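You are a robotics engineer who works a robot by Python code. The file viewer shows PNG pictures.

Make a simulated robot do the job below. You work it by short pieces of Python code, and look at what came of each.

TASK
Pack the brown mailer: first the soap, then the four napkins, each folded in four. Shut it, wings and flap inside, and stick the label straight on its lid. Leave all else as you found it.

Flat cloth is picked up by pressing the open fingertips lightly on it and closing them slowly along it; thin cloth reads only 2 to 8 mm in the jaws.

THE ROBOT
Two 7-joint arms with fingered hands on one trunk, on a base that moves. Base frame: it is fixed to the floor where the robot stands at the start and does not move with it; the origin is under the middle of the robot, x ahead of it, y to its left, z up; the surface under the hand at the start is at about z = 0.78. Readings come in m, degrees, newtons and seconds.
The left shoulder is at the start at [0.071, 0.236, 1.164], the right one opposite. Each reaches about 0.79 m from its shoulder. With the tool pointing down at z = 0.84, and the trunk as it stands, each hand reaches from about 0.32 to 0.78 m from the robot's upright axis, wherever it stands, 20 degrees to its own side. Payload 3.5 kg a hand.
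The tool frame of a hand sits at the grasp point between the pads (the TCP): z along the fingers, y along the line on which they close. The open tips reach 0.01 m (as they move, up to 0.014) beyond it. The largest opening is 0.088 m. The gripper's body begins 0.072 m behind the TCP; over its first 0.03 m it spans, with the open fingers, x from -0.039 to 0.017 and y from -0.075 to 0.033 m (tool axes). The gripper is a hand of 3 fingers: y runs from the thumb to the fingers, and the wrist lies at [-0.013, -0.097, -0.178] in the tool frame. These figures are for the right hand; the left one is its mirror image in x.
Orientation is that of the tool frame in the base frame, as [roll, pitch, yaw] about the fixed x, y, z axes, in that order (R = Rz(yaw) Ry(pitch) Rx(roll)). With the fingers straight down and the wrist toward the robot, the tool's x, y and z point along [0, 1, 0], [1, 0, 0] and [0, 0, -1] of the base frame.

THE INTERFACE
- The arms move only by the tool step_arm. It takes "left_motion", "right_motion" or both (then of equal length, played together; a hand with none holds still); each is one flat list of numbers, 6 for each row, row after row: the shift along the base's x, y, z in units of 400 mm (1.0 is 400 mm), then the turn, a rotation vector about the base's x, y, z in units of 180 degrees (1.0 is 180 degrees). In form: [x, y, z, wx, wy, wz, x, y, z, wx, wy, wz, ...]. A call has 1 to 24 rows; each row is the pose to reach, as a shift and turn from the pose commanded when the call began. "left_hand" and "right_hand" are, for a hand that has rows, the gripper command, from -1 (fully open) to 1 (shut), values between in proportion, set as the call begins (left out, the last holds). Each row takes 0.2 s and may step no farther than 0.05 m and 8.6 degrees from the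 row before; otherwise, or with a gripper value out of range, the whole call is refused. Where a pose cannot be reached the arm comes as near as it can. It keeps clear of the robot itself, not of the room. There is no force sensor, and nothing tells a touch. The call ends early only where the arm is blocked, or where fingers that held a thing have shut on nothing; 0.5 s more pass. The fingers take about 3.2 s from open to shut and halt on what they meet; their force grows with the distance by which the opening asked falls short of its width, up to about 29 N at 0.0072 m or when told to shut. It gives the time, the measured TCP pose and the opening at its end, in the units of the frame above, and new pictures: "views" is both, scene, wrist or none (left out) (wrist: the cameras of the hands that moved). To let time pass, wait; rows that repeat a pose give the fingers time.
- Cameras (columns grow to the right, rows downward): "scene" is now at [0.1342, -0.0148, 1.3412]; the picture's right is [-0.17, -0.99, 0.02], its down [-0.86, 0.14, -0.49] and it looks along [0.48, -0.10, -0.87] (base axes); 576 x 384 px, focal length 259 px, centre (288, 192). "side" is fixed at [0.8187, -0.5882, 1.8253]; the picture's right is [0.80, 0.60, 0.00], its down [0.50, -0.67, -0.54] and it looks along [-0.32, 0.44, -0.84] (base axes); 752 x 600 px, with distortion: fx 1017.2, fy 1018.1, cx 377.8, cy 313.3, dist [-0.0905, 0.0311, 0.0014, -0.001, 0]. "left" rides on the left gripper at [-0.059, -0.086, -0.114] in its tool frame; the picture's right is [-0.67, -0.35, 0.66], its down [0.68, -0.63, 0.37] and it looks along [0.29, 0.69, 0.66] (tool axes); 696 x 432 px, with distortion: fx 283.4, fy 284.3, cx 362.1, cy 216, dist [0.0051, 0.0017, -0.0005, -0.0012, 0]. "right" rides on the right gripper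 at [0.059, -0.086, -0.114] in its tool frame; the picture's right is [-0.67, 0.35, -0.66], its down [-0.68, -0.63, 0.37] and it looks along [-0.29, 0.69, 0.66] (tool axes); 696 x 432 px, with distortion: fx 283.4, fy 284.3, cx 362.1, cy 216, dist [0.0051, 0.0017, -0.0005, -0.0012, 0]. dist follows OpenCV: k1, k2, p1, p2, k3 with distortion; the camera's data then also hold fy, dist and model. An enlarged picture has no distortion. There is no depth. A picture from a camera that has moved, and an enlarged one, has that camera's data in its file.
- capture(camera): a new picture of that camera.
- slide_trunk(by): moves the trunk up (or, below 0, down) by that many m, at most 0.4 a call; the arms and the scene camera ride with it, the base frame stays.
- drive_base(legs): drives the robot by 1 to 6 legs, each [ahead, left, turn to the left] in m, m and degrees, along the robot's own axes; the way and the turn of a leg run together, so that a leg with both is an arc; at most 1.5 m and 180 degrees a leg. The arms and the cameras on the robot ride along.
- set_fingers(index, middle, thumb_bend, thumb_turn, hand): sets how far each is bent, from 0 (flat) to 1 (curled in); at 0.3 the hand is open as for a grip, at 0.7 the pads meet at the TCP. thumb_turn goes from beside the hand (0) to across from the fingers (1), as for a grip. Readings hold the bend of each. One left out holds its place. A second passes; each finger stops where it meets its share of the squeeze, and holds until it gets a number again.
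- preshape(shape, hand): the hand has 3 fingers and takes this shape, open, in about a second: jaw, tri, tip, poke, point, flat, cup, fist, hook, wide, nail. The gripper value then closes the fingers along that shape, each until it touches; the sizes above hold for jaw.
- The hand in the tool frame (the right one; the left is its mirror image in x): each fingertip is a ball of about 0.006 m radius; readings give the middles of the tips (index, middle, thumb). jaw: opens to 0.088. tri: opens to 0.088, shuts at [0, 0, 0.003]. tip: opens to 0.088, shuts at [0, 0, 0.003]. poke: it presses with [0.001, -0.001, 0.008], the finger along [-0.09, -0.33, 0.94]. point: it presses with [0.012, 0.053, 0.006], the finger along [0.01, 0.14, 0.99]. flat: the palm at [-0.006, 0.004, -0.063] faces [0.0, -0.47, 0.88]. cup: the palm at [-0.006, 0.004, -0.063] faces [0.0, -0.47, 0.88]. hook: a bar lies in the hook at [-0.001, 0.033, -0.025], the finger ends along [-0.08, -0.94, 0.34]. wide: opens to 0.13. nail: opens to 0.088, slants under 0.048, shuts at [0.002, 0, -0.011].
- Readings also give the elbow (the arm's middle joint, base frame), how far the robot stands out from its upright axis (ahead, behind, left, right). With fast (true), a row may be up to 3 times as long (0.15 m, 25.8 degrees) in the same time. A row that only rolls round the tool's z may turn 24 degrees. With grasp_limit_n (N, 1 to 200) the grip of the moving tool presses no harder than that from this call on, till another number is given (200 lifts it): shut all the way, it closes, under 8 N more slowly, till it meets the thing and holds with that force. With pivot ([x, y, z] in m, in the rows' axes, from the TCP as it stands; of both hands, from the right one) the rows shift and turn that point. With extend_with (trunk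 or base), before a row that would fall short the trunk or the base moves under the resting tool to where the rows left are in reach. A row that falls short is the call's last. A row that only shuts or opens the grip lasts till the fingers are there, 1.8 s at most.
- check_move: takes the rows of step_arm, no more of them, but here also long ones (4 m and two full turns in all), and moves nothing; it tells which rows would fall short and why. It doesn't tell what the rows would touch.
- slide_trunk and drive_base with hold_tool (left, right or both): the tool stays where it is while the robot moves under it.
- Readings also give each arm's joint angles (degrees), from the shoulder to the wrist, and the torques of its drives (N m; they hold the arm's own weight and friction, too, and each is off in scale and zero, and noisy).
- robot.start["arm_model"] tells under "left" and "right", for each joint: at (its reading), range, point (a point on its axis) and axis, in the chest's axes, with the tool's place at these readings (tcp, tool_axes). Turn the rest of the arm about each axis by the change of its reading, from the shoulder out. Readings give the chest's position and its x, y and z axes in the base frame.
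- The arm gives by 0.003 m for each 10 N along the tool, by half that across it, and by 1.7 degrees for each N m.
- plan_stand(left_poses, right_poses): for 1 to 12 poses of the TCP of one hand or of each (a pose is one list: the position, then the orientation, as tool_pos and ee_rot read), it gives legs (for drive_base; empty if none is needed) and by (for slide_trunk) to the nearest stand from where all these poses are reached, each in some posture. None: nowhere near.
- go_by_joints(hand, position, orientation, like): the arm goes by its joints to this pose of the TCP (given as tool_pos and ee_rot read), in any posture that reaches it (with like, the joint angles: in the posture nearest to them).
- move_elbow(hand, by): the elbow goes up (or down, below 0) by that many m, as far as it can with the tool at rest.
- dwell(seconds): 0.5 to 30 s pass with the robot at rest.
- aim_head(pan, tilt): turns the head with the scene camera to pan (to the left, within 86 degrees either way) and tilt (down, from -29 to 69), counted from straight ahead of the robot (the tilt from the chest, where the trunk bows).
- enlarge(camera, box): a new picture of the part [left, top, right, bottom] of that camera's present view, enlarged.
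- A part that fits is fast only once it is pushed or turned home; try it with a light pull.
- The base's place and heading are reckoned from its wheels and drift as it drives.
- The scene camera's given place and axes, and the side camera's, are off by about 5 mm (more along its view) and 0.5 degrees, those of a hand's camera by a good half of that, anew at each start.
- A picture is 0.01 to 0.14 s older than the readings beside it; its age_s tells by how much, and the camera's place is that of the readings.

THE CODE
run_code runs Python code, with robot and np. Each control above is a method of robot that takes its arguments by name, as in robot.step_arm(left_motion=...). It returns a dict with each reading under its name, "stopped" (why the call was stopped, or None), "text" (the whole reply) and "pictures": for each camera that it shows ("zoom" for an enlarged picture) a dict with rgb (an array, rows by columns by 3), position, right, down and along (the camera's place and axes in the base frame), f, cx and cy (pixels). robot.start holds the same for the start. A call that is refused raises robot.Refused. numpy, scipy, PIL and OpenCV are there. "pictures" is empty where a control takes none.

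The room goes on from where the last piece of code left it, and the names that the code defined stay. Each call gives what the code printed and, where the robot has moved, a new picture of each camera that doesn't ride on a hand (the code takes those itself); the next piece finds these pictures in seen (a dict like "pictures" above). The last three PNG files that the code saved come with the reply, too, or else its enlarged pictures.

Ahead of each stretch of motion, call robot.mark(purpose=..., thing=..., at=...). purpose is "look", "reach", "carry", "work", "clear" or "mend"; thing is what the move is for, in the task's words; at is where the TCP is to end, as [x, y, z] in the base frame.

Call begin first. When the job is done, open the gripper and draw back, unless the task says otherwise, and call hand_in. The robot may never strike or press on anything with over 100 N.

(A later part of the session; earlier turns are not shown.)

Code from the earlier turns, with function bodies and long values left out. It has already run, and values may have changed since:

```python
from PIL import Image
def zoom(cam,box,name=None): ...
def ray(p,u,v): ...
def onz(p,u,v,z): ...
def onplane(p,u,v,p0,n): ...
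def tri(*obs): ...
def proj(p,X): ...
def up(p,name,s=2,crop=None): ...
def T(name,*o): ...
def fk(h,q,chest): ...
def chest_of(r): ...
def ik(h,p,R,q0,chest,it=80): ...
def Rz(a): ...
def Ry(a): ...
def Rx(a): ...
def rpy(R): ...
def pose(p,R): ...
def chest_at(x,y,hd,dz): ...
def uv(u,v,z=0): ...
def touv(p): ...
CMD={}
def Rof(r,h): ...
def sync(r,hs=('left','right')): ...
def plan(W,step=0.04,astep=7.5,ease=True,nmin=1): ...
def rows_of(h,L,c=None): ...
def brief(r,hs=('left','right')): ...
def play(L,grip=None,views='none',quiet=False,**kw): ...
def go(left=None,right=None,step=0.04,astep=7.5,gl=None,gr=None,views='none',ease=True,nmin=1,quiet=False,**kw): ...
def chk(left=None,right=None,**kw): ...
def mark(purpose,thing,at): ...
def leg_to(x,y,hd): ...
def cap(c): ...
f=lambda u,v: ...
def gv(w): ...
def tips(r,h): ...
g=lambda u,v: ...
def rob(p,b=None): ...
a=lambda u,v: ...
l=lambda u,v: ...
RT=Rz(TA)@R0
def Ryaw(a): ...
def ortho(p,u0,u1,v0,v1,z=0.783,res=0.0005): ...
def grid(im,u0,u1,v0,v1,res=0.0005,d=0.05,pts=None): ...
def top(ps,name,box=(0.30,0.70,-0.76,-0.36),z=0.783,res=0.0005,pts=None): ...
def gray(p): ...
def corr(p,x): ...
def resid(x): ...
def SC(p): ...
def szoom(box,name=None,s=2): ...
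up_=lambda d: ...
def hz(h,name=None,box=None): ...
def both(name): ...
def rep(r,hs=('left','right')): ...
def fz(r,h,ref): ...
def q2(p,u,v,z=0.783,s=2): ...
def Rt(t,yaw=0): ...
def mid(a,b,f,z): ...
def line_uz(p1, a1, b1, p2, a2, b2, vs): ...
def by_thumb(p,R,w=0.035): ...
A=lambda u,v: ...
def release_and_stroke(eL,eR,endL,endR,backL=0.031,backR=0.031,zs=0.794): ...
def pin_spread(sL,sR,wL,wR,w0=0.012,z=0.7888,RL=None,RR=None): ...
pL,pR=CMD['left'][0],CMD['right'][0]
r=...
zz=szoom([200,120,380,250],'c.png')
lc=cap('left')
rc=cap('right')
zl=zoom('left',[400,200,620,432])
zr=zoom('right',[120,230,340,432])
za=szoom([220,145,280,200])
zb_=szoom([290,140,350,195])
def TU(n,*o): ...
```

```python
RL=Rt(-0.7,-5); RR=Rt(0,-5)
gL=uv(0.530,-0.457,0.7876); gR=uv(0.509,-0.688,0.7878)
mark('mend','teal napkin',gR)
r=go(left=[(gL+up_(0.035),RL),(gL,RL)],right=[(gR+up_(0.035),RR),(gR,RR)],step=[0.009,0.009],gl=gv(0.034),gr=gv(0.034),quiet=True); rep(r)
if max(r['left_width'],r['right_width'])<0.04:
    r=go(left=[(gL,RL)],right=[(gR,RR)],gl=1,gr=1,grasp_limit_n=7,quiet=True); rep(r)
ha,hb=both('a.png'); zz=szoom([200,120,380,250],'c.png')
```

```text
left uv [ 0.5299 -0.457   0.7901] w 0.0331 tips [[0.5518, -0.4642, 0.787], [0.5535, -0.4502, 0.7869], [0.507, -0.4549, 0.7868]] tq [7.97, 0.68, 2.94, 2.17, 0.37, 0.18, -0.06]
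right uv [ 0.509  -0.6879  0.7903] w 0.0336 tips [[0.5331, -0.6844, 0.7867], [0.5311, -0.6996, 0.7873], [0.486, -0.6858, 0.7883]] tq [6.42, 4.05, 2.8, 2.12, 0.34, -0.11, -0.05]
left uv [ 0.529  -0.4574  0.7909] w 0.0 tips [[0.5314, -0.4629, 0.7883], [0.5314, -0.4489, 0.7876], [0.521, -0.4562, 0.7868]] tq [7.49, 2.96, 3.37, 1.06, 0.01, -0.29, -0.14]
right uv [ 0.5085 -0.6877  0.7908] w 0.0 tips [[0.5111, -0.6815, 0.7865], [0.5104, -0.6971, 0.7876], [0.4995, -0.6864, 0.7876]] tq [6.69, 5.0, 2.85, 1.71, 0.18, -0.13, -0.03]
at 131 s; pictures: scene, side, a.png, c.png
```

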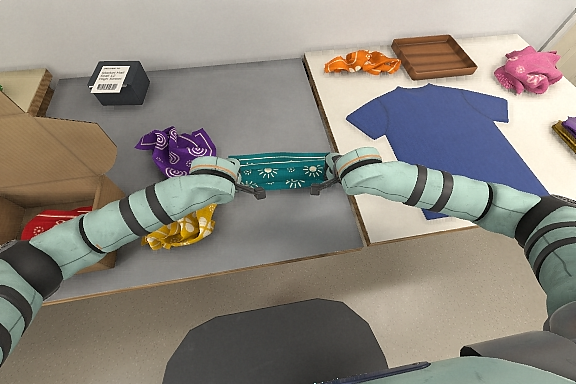

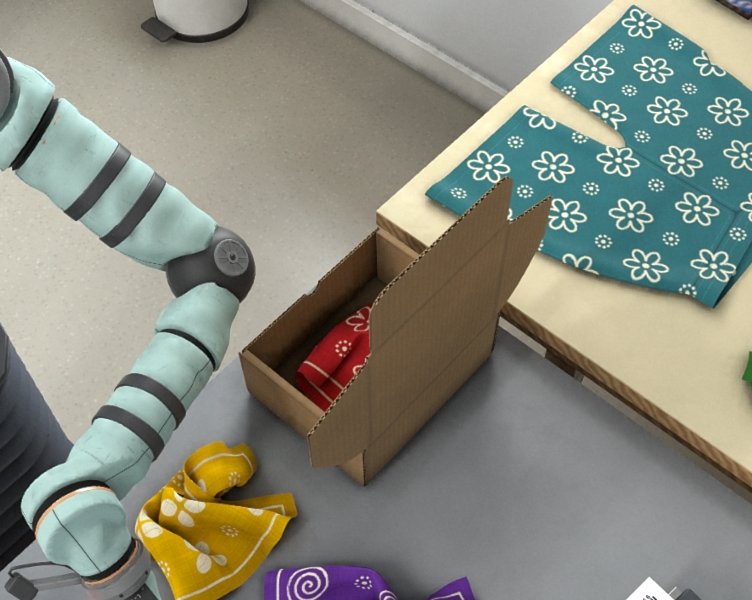

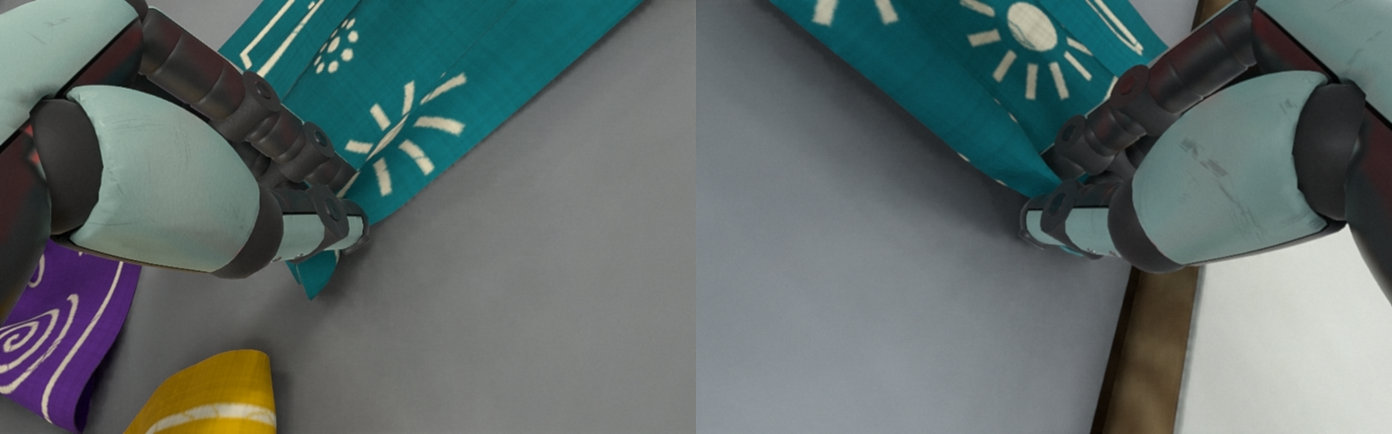

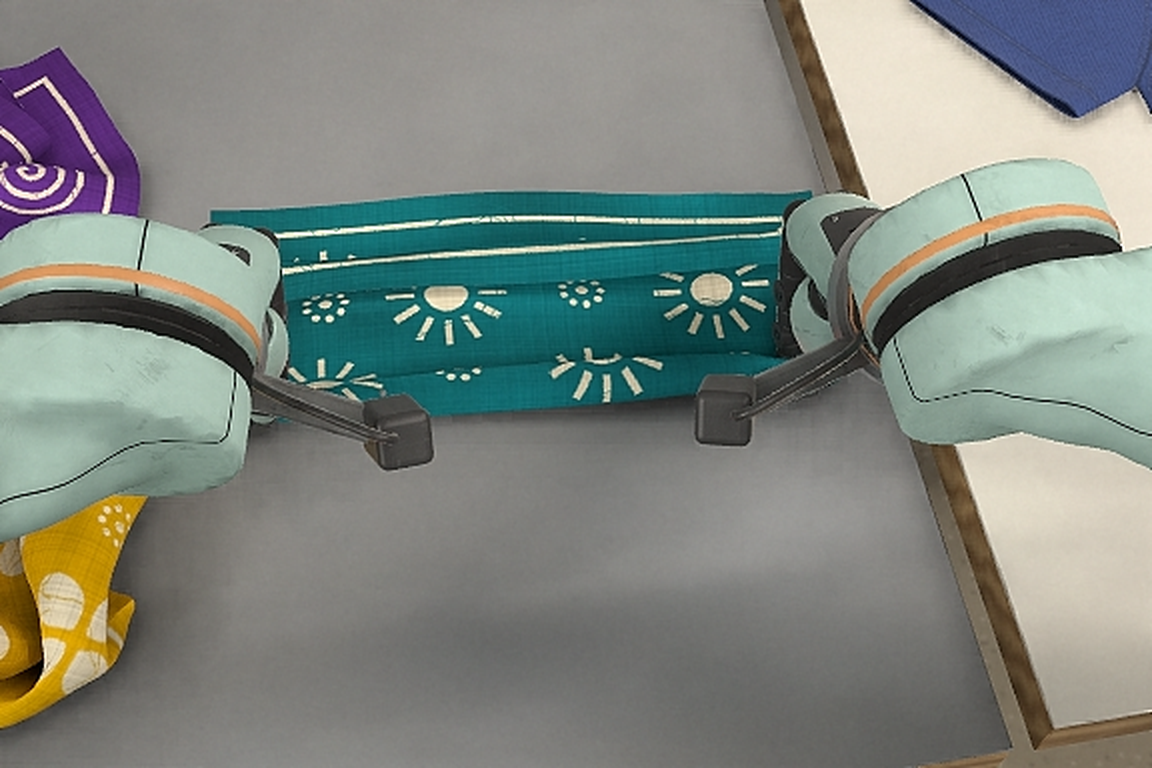

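```python
Wl=[(gL+up_(0.016),RL),(uv(0.56,-0.456,0.87),Rt(0,-3)),(uv(0.60,-0.453,0.935),RT)]
Wr=[(gR+up_(0.016),RR),(uv(0.548,-0.688,0.87),Rt(0,-3)),(uv(0.60,-0.686,0.935),RT)]
r=go(left=Wl,right=Wr,step=[0.01,0.022,0.025],gl=1,gr=1,grasp_limit_n=15); rep(r)
zz=szoom([190,70,400,230],'c.png'); lc=cap('left'); rc=cap('right'); Image.fromarray(np.hstack([lc['rgb'],rc['rgb']])).save('a.png')
```

```text
left [0.5585, -0.5036, 0.9351] [179.9, 0.2, 85.1] w 0.0 q [64.3, 28.4, -46.1, 99.1, 67.7, -115.2, 100.5] elb [0.361, -0.225, 1.03]
right [0.5385, -0.7352, 0.9358] [180.0, 0.0, 84.8] w 0.0 q [56.8, 51.9, -42.3, 108.4, 72.3, -100.2, 87.8] elb [0.249, -0.947, 1.058]
left uv [ 0.6003 -0.453   0.9351] w 0.0 tips [[0.603, -0.4564, 0.931], [0.6015, -0.4435, 0.9328], [0.5955, -0.4526, 0.9318]] tq [12.42, 3.14, 5.74, 2.7, -0.56, -0.34, -0.04]
right uv [ 0.6005 -0.6855  0.9358] w 0.0 tips [[0.6036, -0.6794, 0.9317], [0.6024, -0.6943, 0.9331], [0.5925, -0.6846, 0.9317]] tq [11.62, 5.62, 5.82, 1.83, -0.56, -0.27, 0.0]
at 134 s; pictures: scene, side, c.png, a.png
```

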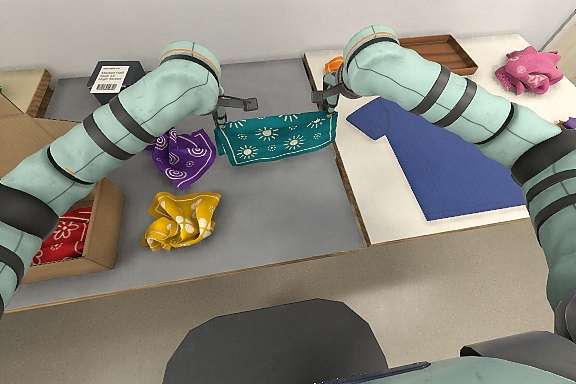

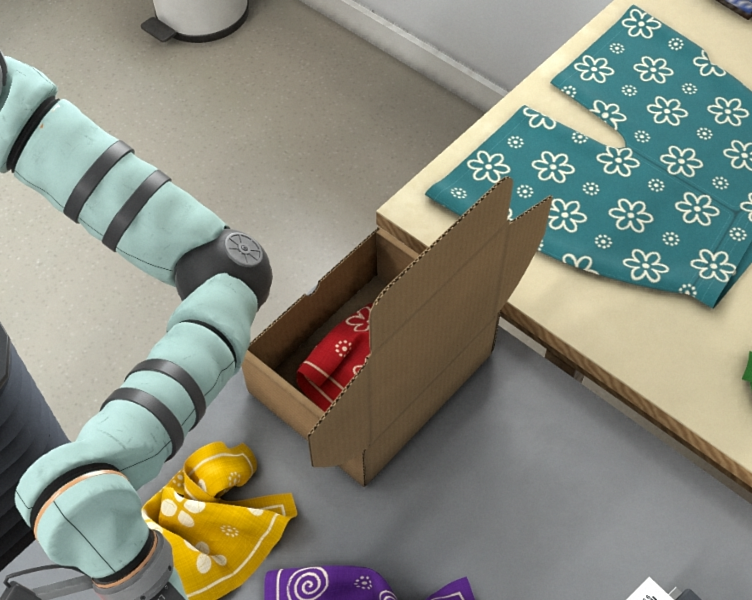

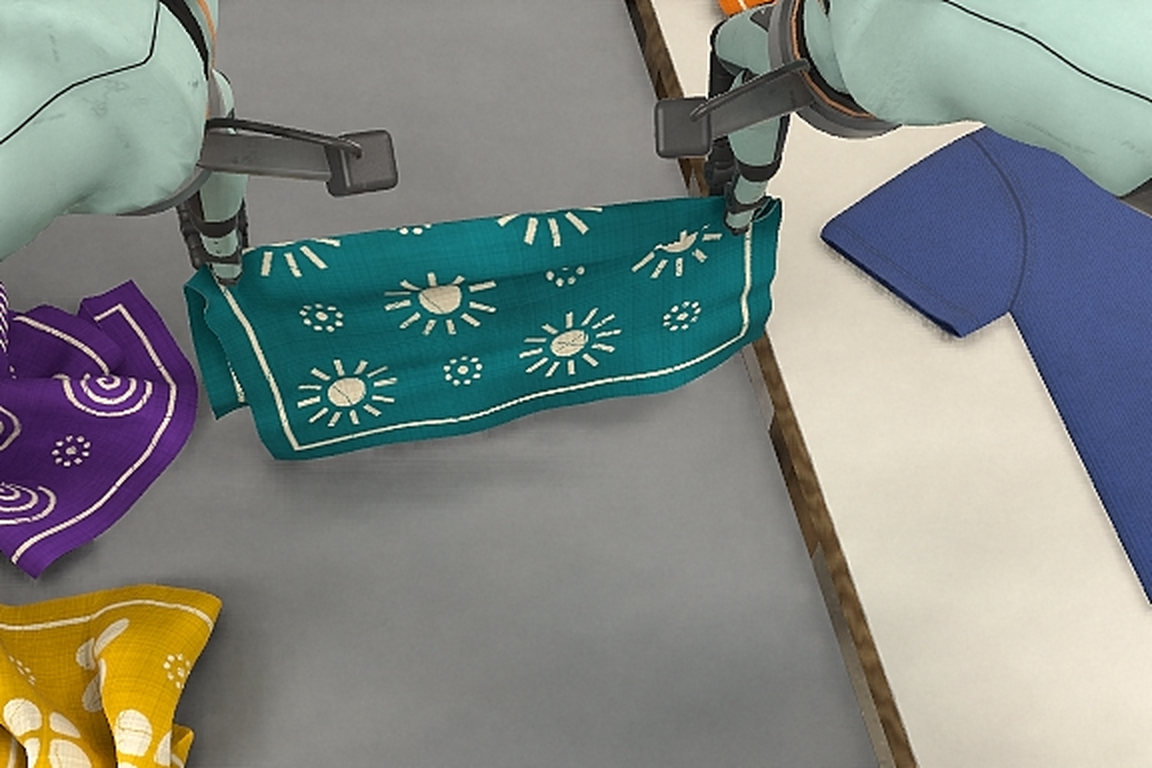

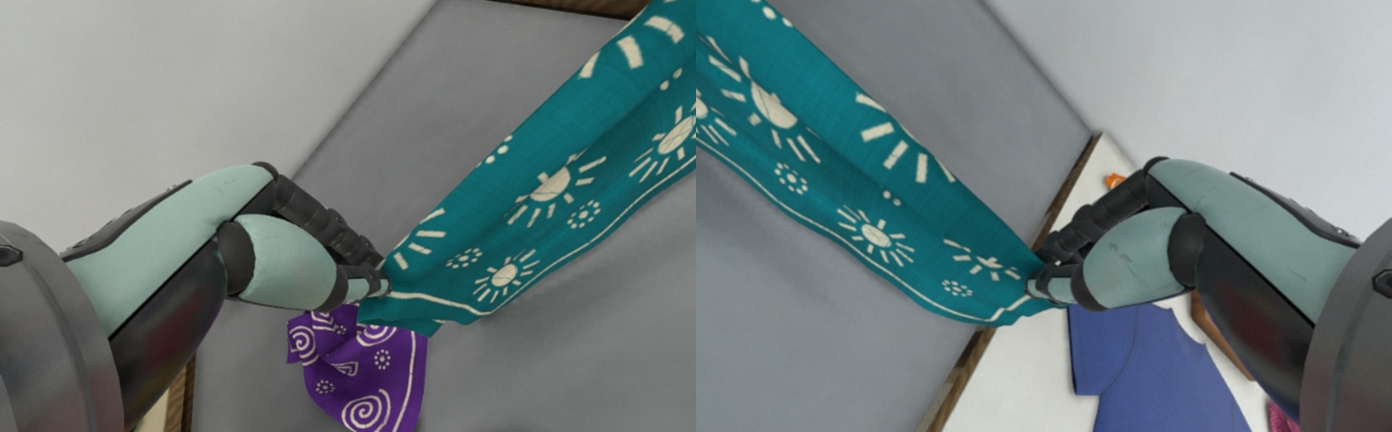

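```python
zl=zoom('left',[340,250,520,362]); zr=zoom('right',[200,250,380,362]); Image.fromarray(np.hstack([zl['rgb'],zr['rgb']])).save('a.png')
za=szoom([205,110,265,175]); zb_=szoom([295,95,355,160]); Image.fromarray(np.hstack([za['rgb'],zb_['rgb']])).resize((1728,576),Image.LANCZOS).save('b.png')
```

```text
at 135 s; pictures: a.png, b.png
```

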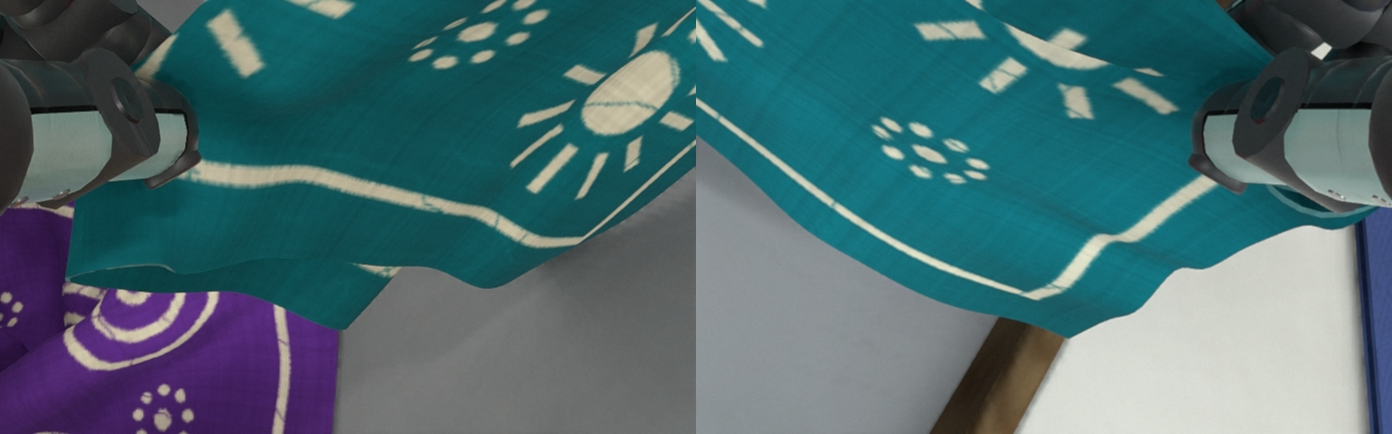

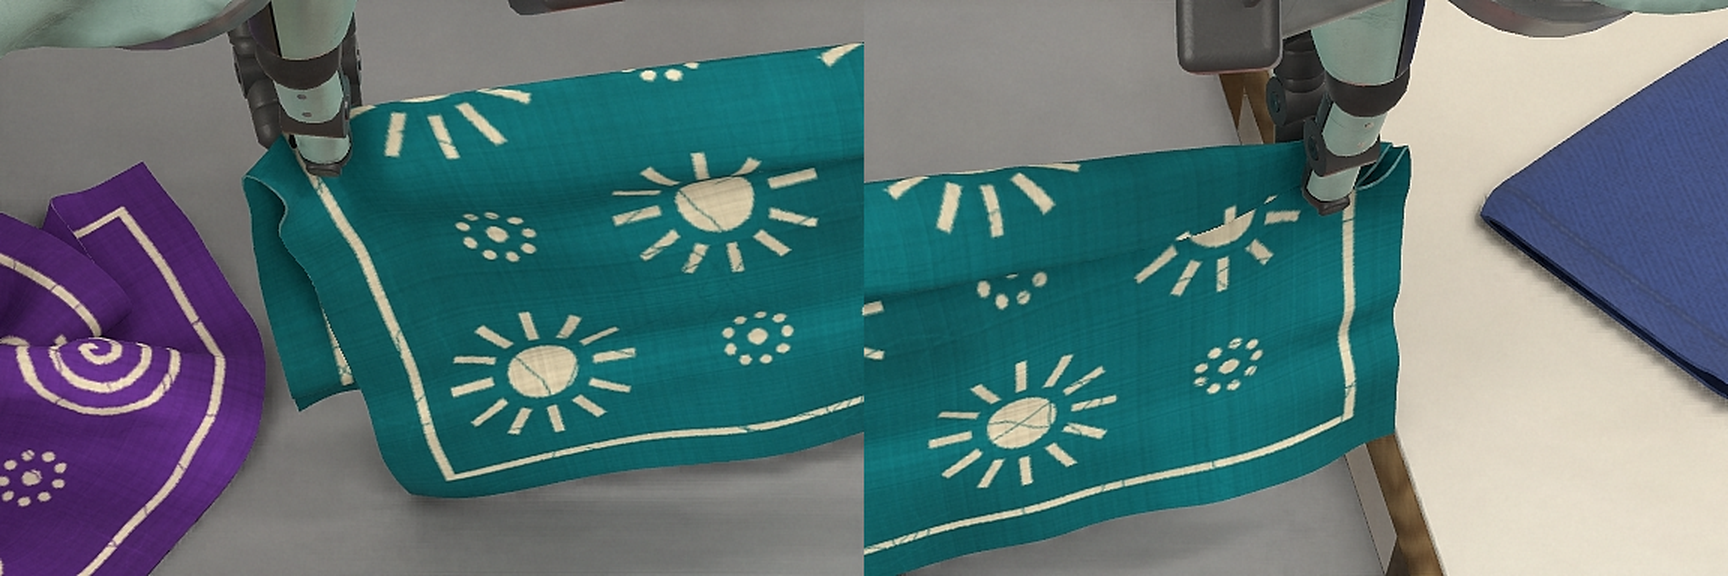

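```python
TU('L far tail',(zl,345,330),(za,299/1.5,410/1.5)); TU('L near white corner',(zl,582,241),(za,450/1.5,477/1.5)); TU('L near sun',(zl,630,95),(za,543/1.5,371/1.5)); TU('L near dot',(zl,477,33),(za,497/1.5,234/1.5))
TU('R near corner',(zr,1070-696,338),(zb_,(1394-864)/1.5,430/1.5)); TU('R near white corner',(zr,1033-696,297),(zb_,(1350-864)/1.5,417/1.5)); TU('R near dot',(zr,930-696,154),(zb_,(1229-864)/1.5,366/1.5))
TU('L apex',(zl,68,278),(za,245/1.5,177/1.5))
```

```text
L far tail [ 0.5855 -0.4288  0.8453] [0.0028, 0.0028]
L near white corner [ 0.5881 -0.465   0.8016] [0.0006, 0.0006]
L near sun [ 0.5916 -0.4957  0.8396] [0.0009, 0.0009]
L near dot [ 0.5902 -0.4901  0.8973] [0.0009, 0.0009]
R near corner [ 0.5927 -0.7222  0.8305] [0.0002, 0.0002]
R near white corner [ 0.5911 -0.7068  0.8405] [0.0001, 0.0001]
R near dot [ 0.5878 -0.6666  0.8717] [0.0, 0.0]
L apex [ 0.5784 -0.4365  0.939 ] [0.0009, 0.0009]
at 135 s; pictures: none, as the robot has not moved
```

```python
def W2(L,vL=-0.450,vR=-0.683): return [(uv(u,vL,z),Rt(t)) for u,z,t in L],[(uv(u,vR,z),Rt(t)) for u,z,t in L]
Wl,Wr=W2([(0.50,0.955,12),(0.335,0.945,35),(0.295,0.88,38),(0.300,0.808,35)])
Wl2,Wr2=W2([(0.345,0.803,32),(0.42,0.803,22),(0.59,0.801,12)])
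c=chk(left=Wl+Wl2,right=Wr+Wr2,step=0.035)
if 'fall short' not in c['text']:
    mark('mend','teal napkin',Wr2[-1][0])
    r=go(left=Wl,right=Wr,step=[0.035,0.035,0.025,0.02]); rep(r)
    lc=cap('left'); rc=cap('right'); Image.fromarray(np.hstack([lc['rgb'],rc['rgb']])).save('a.png'); zz=szoom([200,190,400,320],'c.png')
```

```text
22 rows; ['right hand would fall short: row 10 (row 10: joint 4, 6 at its end (1 is at the shoulder); short by 0.02 m and 0.0 degrees; another posture of the arm reaches the last pose; with extend_with the robot looks for a place from which the rows are in reach)']
at 135 s; pictures: scene, side
```

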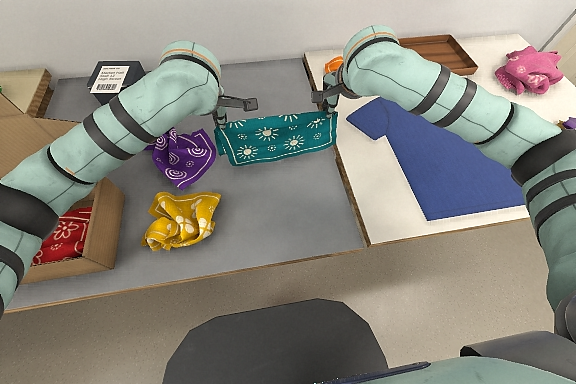

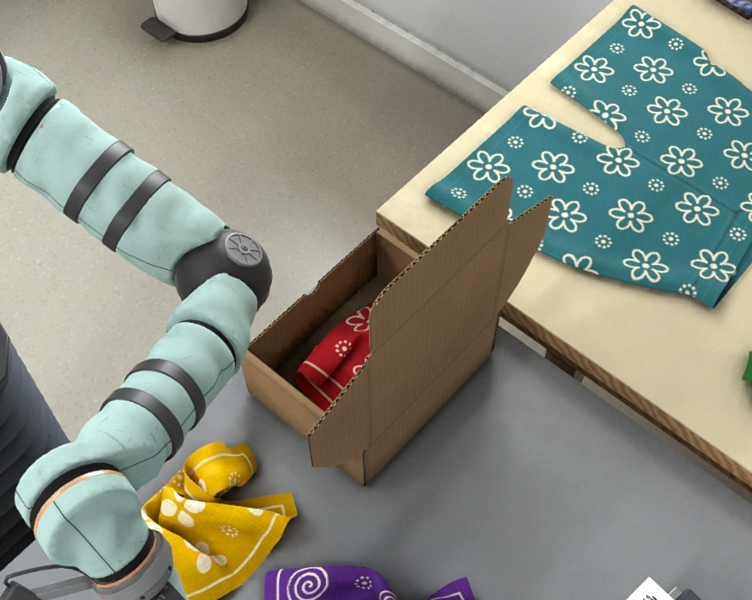

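```python
mark('mend','teal napkin',uv(0.57,-0.683,0.80))
b=uv(-0.025,-0.50); lg=leg_to(b[0],b[1],-5)
r=robot.drive_base(legs=[lg]); sync(r); print(r['stopped'],r['robot x, y, heading']); rep(r)
Wl,Wr=W2([(0.44,0.95,12),(0.325,0.935,25),(0.293,0.87,30),(0.300,0.808,28)])
Wl2,Wr2=W2([(0.345,0.803,26),(0.42,0.803,20),(0.57,0.801,12)])
c=chk(left=Wl+Wl2,right=Wr+Wr2,step=0.035)
if 'fall short' not in c['text']:
    r=go(left=Wl,right=Wr,step=[0.035,0.035,0.025,0.02]); rep(r)
    lc=cap('left'); rc=cap('right'); Image.fromarray(np.hstack([lc['rgb'],rc['rgb']])).save('a.png'); zz=szoom([190,160,400,300],'c.png')
```

```text
None [-0.067, -0.5016, -5.3]
left uv [ 0.5282 -0.4592  0.9346] w 0.0 tips [[0.5325, -0.4629, 0.9304], [0.5286, -0.4497, 0.9322], [0.5234, -0.4588, 0.9313]] tq [13.07, 2.31, 6.0, 2.12, -0.54, -0.3, -0.13]
right uv [ 0.5286 -0.6914  0.9355] w 0.0 tips [[0.5317, -0.6853, 0.9314], [0.5304, -0.7002, 0.9328], [0.5206, -0.6905, 0.9314]] tq [12.61, 5.27, 5.59, 1.52, -0.49, -0.15, -0.05]
19 rows; ['every row is in reach']
left [0.2601, -0.4744, 0.8078] [-151.8, 0.2, 85.2] w 0.0 q [46.3, 31.6, -59.0, 121.1, 88.9, -130.0, 128.7] elb [0.228, -0.18, 0.957]
right [0.2395, -0.7063, 0.8082] [-151.9, -0.1, 85.0] w 0.0 q [40.1, 57.2, -54.8, 130.6, 84.3, -109.2, 108.7] elb [0.107, -0.976, 1.016]
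left uv [ 0.3005 -0.4499  0.8078] w 0.0 tips [[0.3023, -0.4536, 0.8021], [0.2998, -0.44, 0.8051], [0.2957, -0.449, 0.8075]] tq [8.62, 2.05, 4.85, 3.19, -0.13, -0.29, -0.13]
right uv [ 0.3001 -0.6827  0.8082] w 0.0 tips [[0.301, -0.6766, 0.8031], [0.3006, -0.6915, 0.8049], [0.2912, -0.6819, 0.8084]] tq [7.71, 5.92, 4.42, 2.93, -0.24, -0.34, -0.02]
at 141 s; pictures: scene, side, a.png, c.png
```

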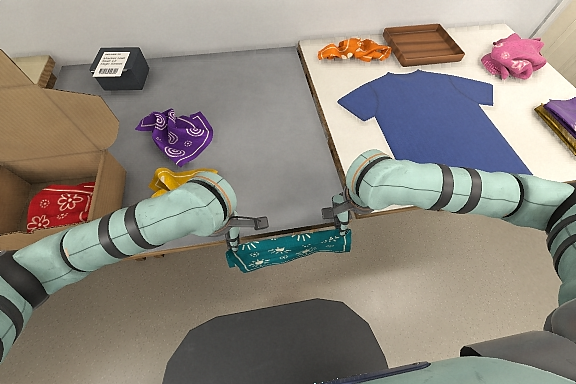

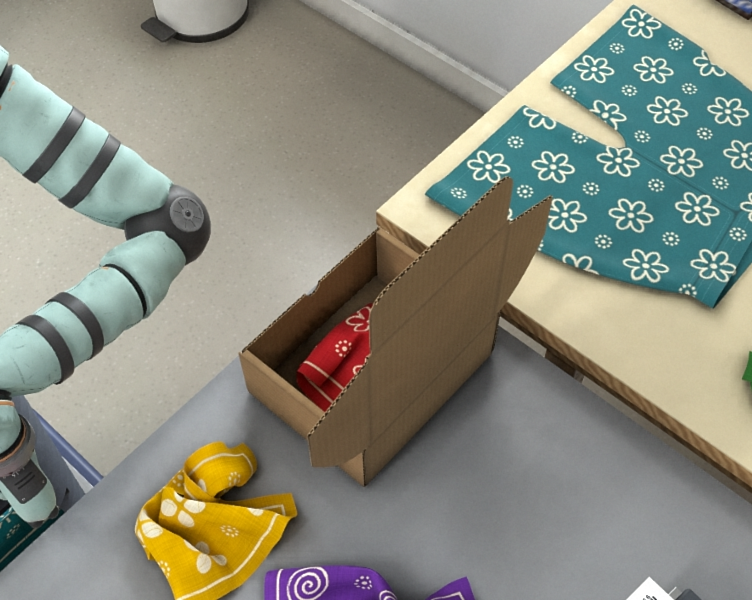

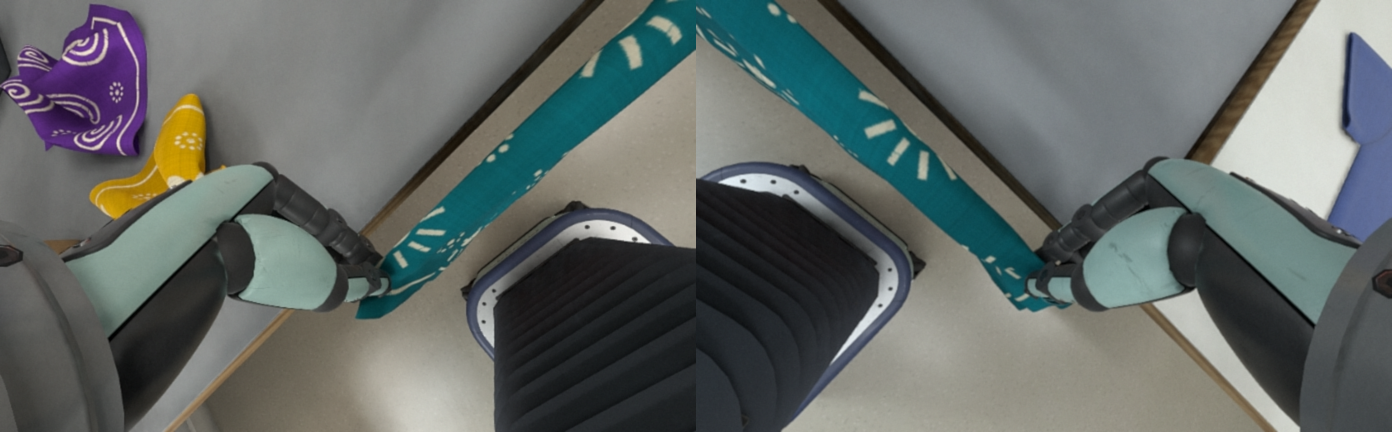

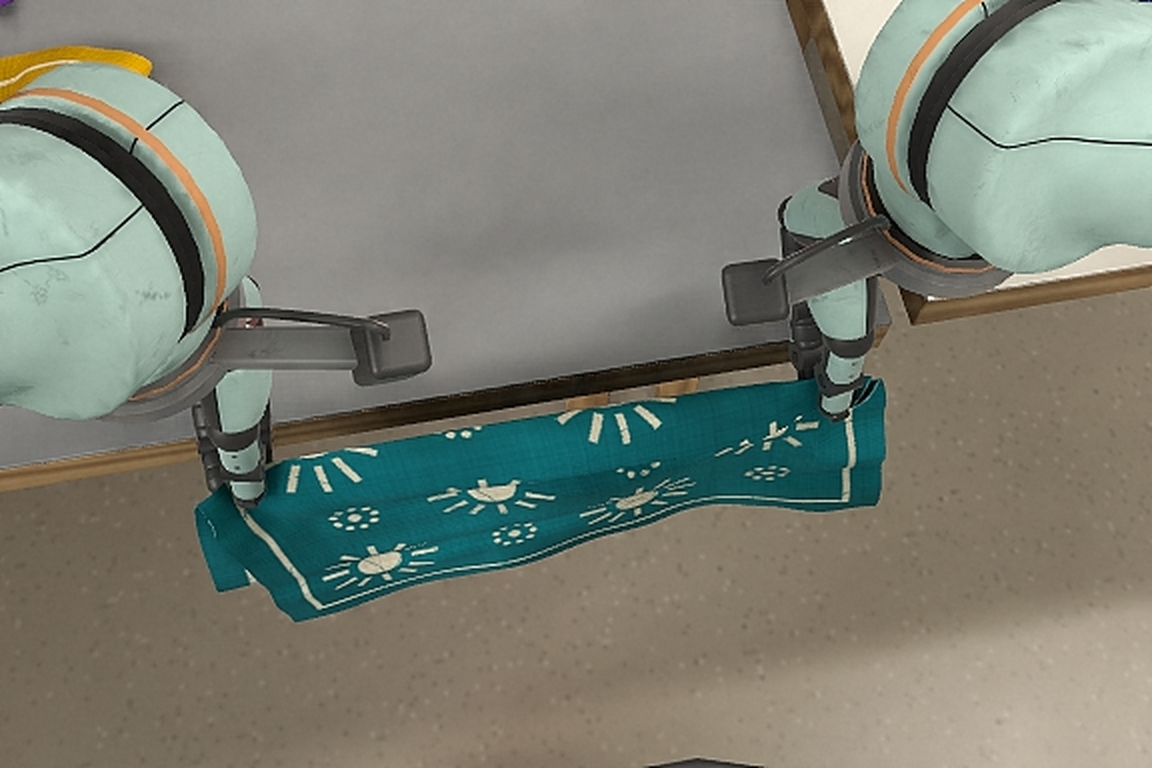

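```python
r=go(left=Wl2,right=Wr2,step=[0.012,0.014,0.025]); rep(r)
lc=cap('left'); rc=cap('right'); Image.fromarray(np.hstack([lc['rgb'],rc['rgb']])).save('a.png'); zz=szoom([200,110,380,240],'c.png'); top([zz],'b.png',z=0.786)
```

```text
left [0.5291, -0.4975, 0.8005] [-167.9, 0.0, 85.0] w 0.0 q [62.0, 19.9, -48.9, 67.4, 60.2, -90.4, 77.2] elb [0.281, -0.262, 1.004]
right [0.5089, -0.7296, 0.8011] [-167.8, -0.1, 85.0] w 0.0 q [56.8, 37.6, -48.8, 76.8, 67.4, -84.2, 68.6] elb [0.202, -0.886, 1.016]
left uv [ 0.5704 -0.4495  0.8005] w 0.0 tips [[0.5738, -0.4532, 0.7955], [0.5697, -0.4395, 0.7989], [0.5653, -0.4493, 0.7994]] tq [13.47, 3.31, 5.05, 2.9, -0.52, -0.22, -0.01]
right uv [ 0.5706 -0.6825  0.8011] w 0.0 tips [[0.5727, -0.6764, 0.7964], [0.5718, -0.6913, 0.798], [0.5619, -0.6817, 0.7988]] tq [13.48, 5.71, 4.7, 2.12, -0.34, -0.11, -0.05]
at 145 s; pictures: scene, side, a.png, c.png, b.png
```

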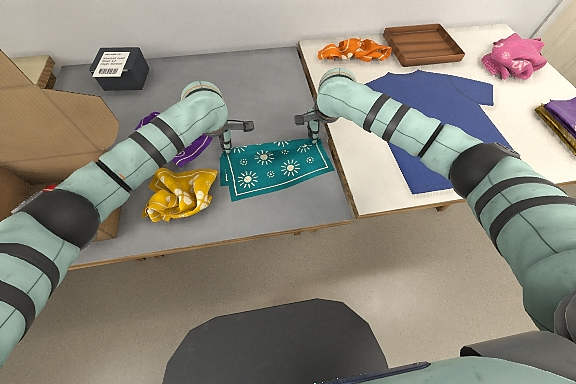

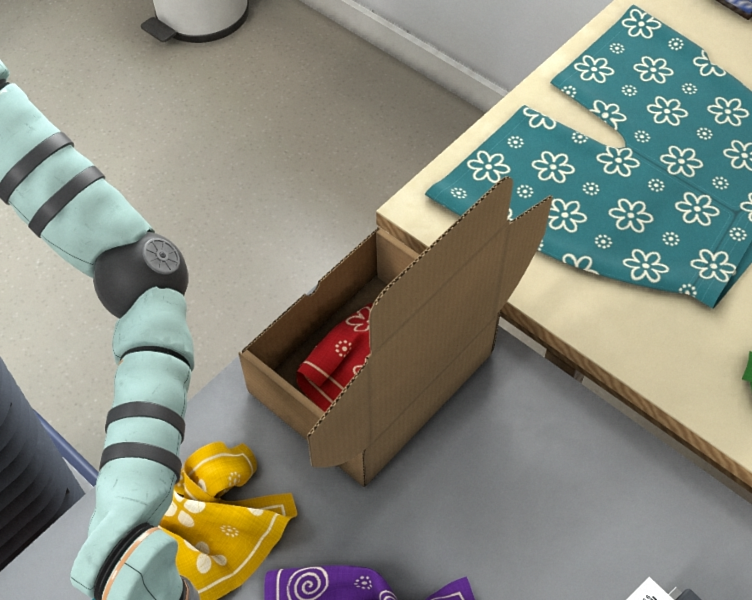

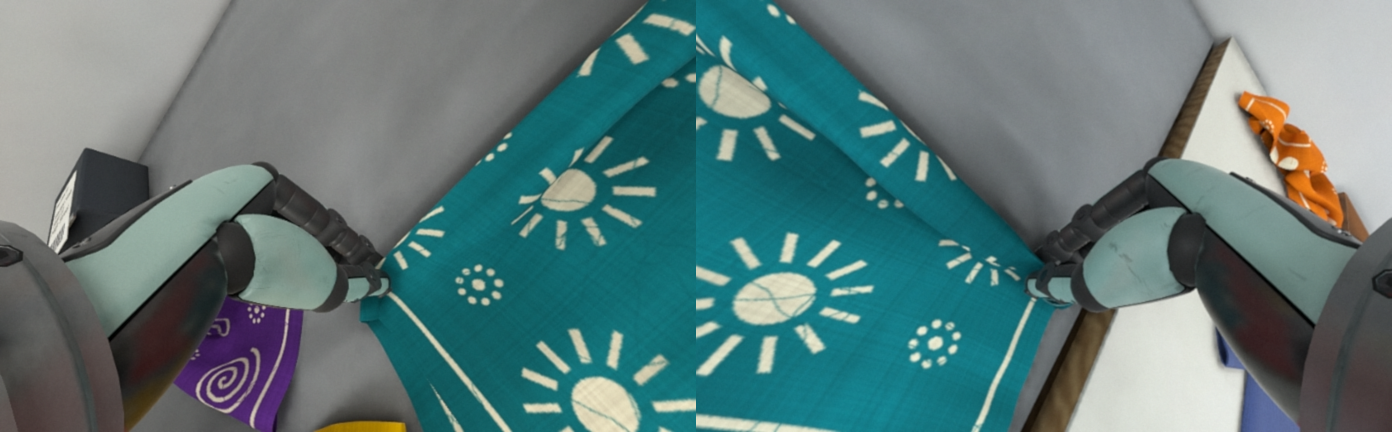

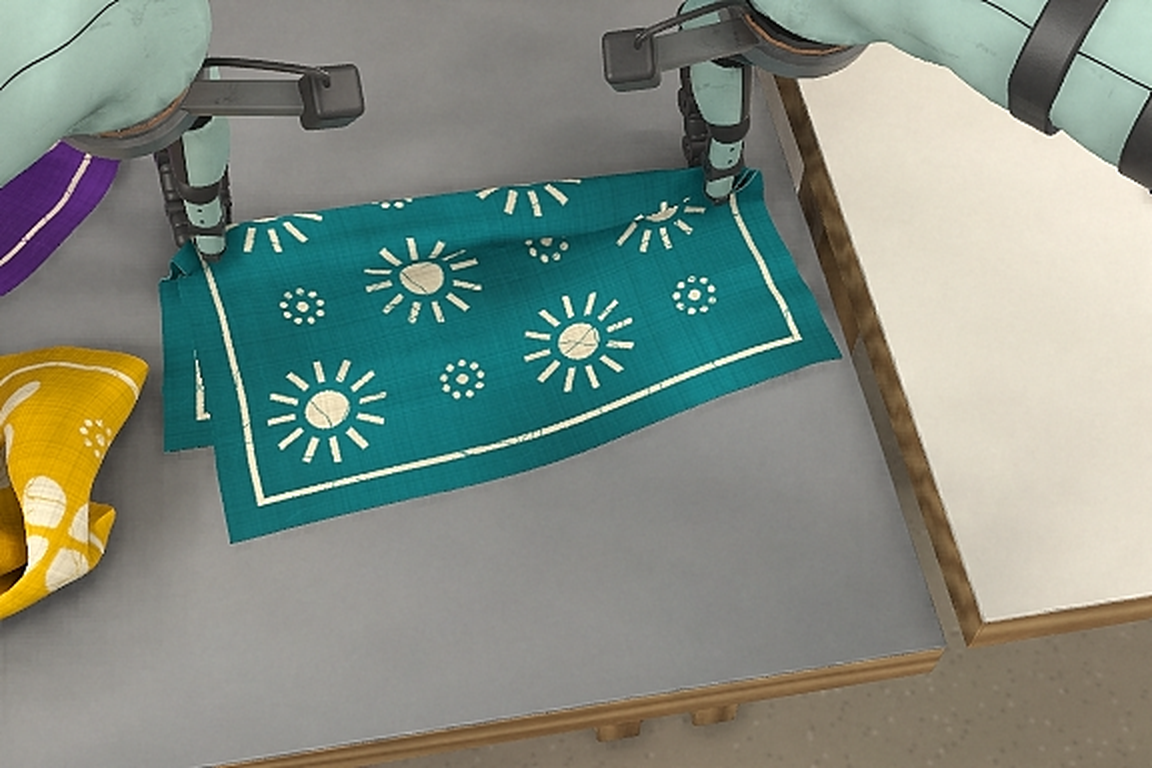

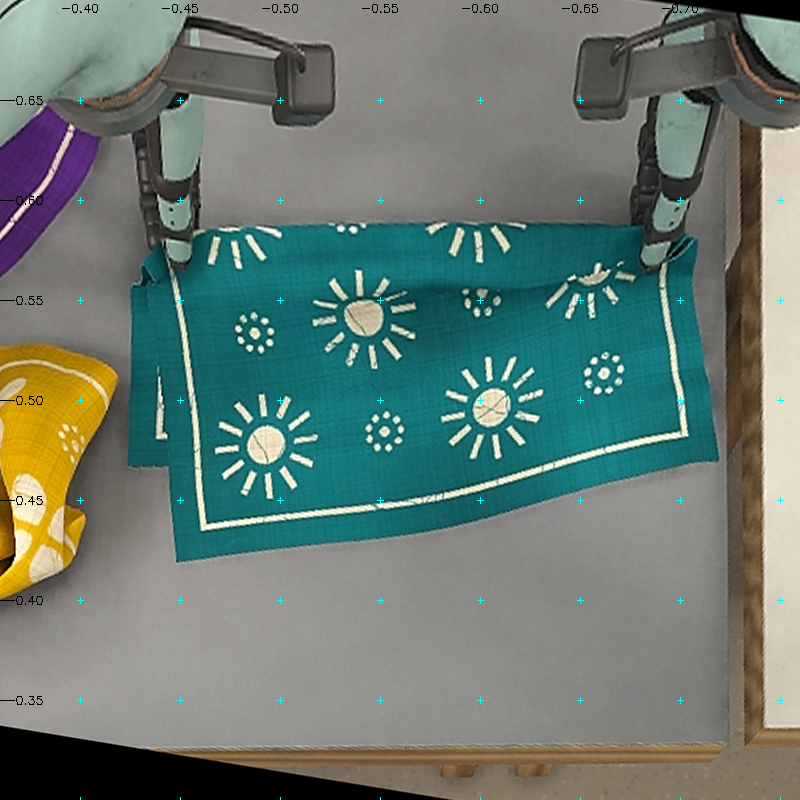

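```python
eL,eR=CMD['left'][0],CMD['right'][0]
go(left=[(eL+uv(0.008,0,0.003),Rt(4))],right=[(eR+uv(0.008,0,0.003),Rt(4))],gl=gv(0.035),gr=gv(0.035),nmin=7,ease=False,quiet=True)
Rk=Rt(-8)
Wl=[(by_thumb(uv(0.555,-0.450,0.797),Rk),Rk),(by_thumb(uv(0.595,-0.450,0.797),Rk),Rk),(by_thumb(uv(0.60,-0.445,0.84),Rk),Rk),(uv(0.55,-0.43,0.87),RT)]
Wr=[(by_thumb(uv(0.555,-0.683,0.796),Rk),Rk),(by_thumb(uv(0.612,-0.683,0.796),Rk),Rk),(by_thumb(uv(0.615,-0.688,0.84),Rk),Rk),(uv(0.57,-0.71,0.87),RT)]
c=chk(left=Wl,right=Wr,step=[0.012,0.013,0.02,0.03])
if 'fall short' not in c['text']:
    r=go(left=Wl,right=Wr,step=[0.012,0.013,0.02,0.03]); rep(r)
lc=cap('left'); rc=cap('right'); Image.fromarray(np.hstack([lc['rgb'],rc['rgb']])).save('a.png'); zz=szoom([200,110,380,240],'c.png'); top([zz],'b.png',z=0.786)
```

```text
13 rows; ['every row is in reach']
left [0.5106, -0.4753, 0.8696] [179.8, -0.1, 84.8] w 0.0348 q [57.8, 29.8, -47.5, 93.3, 56.1, -100.1, 89.7] elb [0.272, -0.206, 1.003]
right [0.5066, -0.7569, 0.8698] [-179.9, 0.0, 85.1] w 0.0351 q [54.0, 47.9, -45.0, 94.2, 61.8, -84.2, 74.9] elb [0.177, -0.933, 1.034]
left uv [ 0.5501 -0.429   0.8696] w 0.0348 tips [[0.5732, -0.4338, 0.8668], [0.5744, -0.4197, 0.8665], [0.5254, -0.4289, 0.867]] tq [12.71, 2.36, 5.54, 3.18, -0.18, 0.02, 0.03]
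right uv [ 0.5706 -0.7099  0.8698] w 0.0351 tips [[0.595, -0.7047, 0.8664], [0.5946, -0.7193, 0.8655], [0.5467, -0.7099, 0.8679]] tq [13.35, 5.41, 5.63, 2.81, -0.14, 0.13, 0.07]
at 151 s; pictures: scene, side, a.png, c.png, b.png
```

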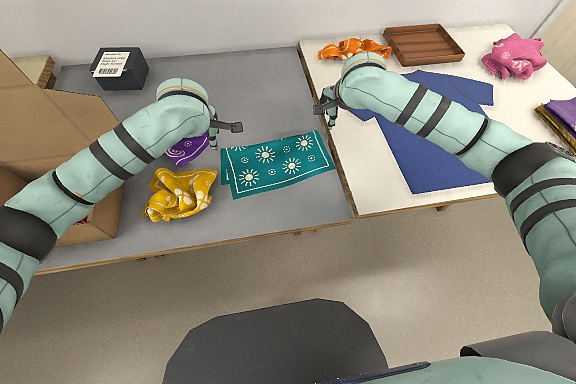

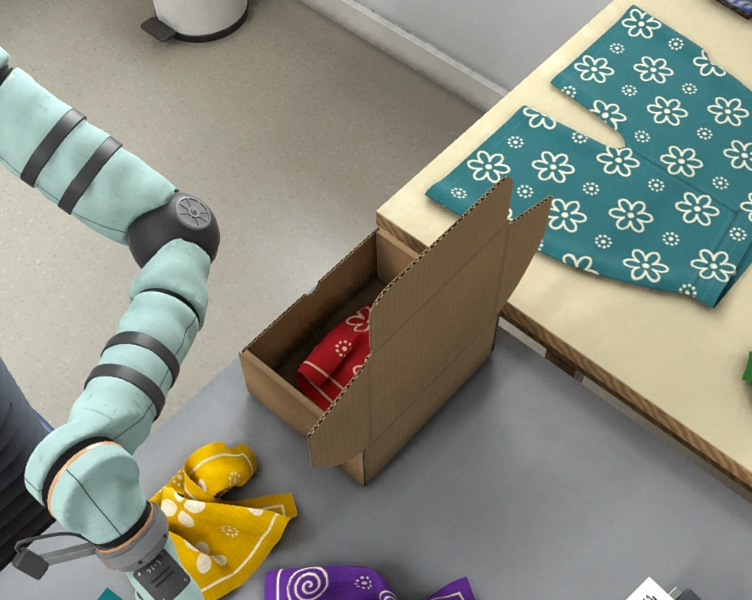

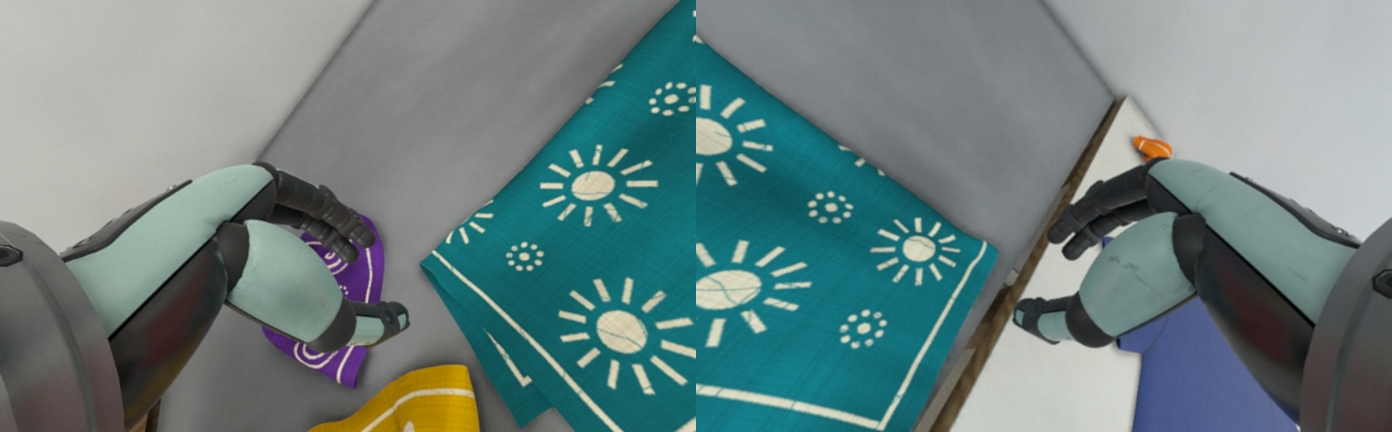

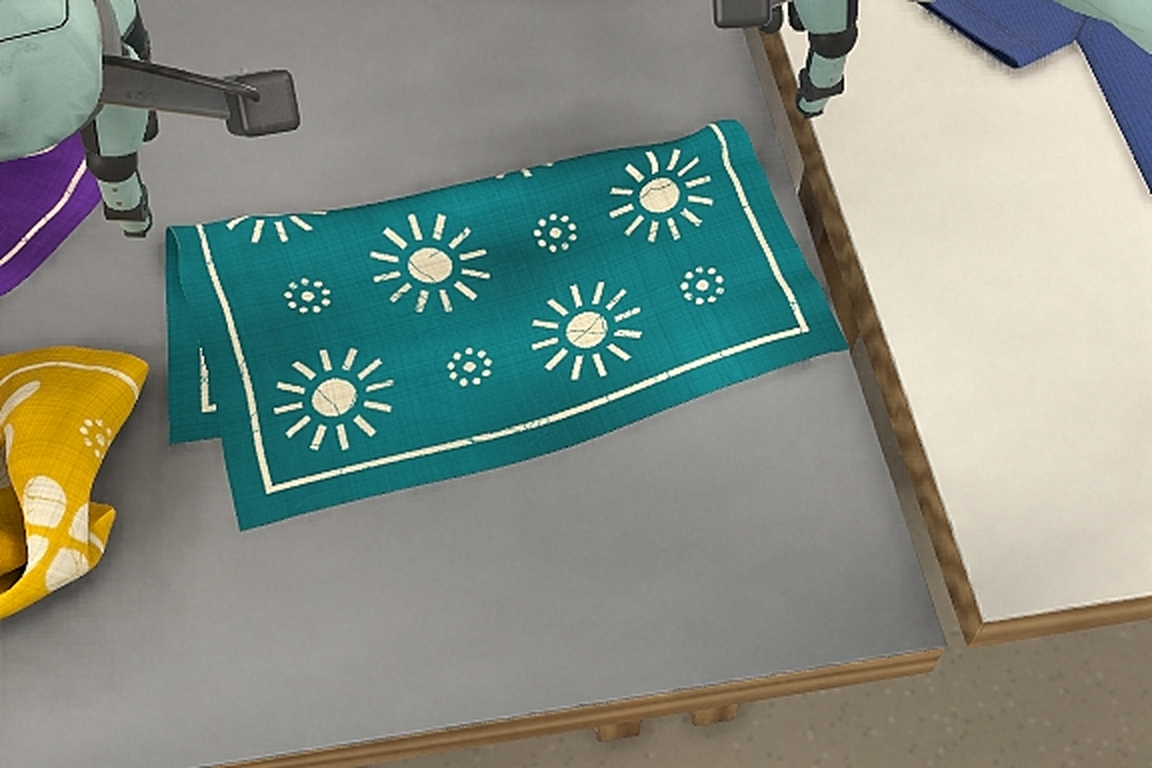

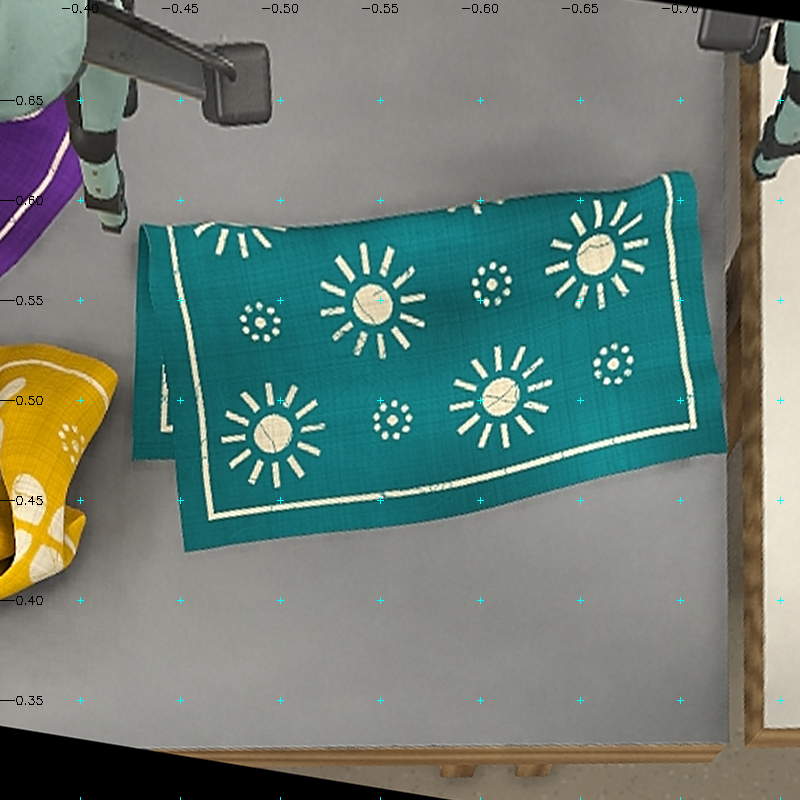

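```python
def pinch(L=None,R=None,w=0.032,hover=0.03,step=0.02):
    W={};E={}
    for h,x in (('left',L),('right',R)):
        if x is not None: p,Q=x[:2]; W[h]=list(x[2] if len(x)>2 else [])+[(p+up_(hover),Q),(p+up_(0.010),Q),(p,Q)]; E[h]=[(p,Q)]
    n=len(list(W.values())[0])
    r=play(plan(W,[0.04]*(n-2)+[step,0.007]),{h:gv(w) for h in W},quiet=True); rep(r,list(W))
    if r['bad']: return r
    for _ in range(2):
        r=play(plan(E),{h:1 for h in W},quiet=True,grasp_limit_n=7)
        if max(r[h+'_width'] for h in W)<0.006: break
    rep(r,list(W)); return r
n_=np.array([0.988,0.156]); t_=np.array([0.156,-0.988]); Acorner=np.array([0.425,-0.452])
c_=Acorner+0.0265*n_+0.019*t_
gL=uv(c_[0],c_[1],0.7874); RL=Rt(-0.7,9)
mark('mend','teal napkin',gL)
r=pinch(L=(gL,RL),w=0.031)
ha=hz('left','a.png'); zz=szoom([200,110,380,240],'c.png')
```

```text
left uv [ 0.4539 -0.4659  0.79  ] w 0.0325 tips [[0.4753, -0.4677, 0.7873], [0.4749, -0.4536, 0.7868], [0.4321, -0.4692, 0.7884]] tq [6.85, -0.38, 2.68, 2.22, 0.7, 0.4, -0.06]
left uv [ 0.4541 -0.4663  0.7897] w 0.0 tips [[0.4658, -0.4697, 0.7871], [0.4529, -0.4582, 0.7867], [0.4524, -0.4678, 0.7879]] tq [7.36, 1.52, 3.08, 2.31, 0.13, 0.1, -0.04]
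at 155 s; pictures: scene, side, a.png, c.png
```

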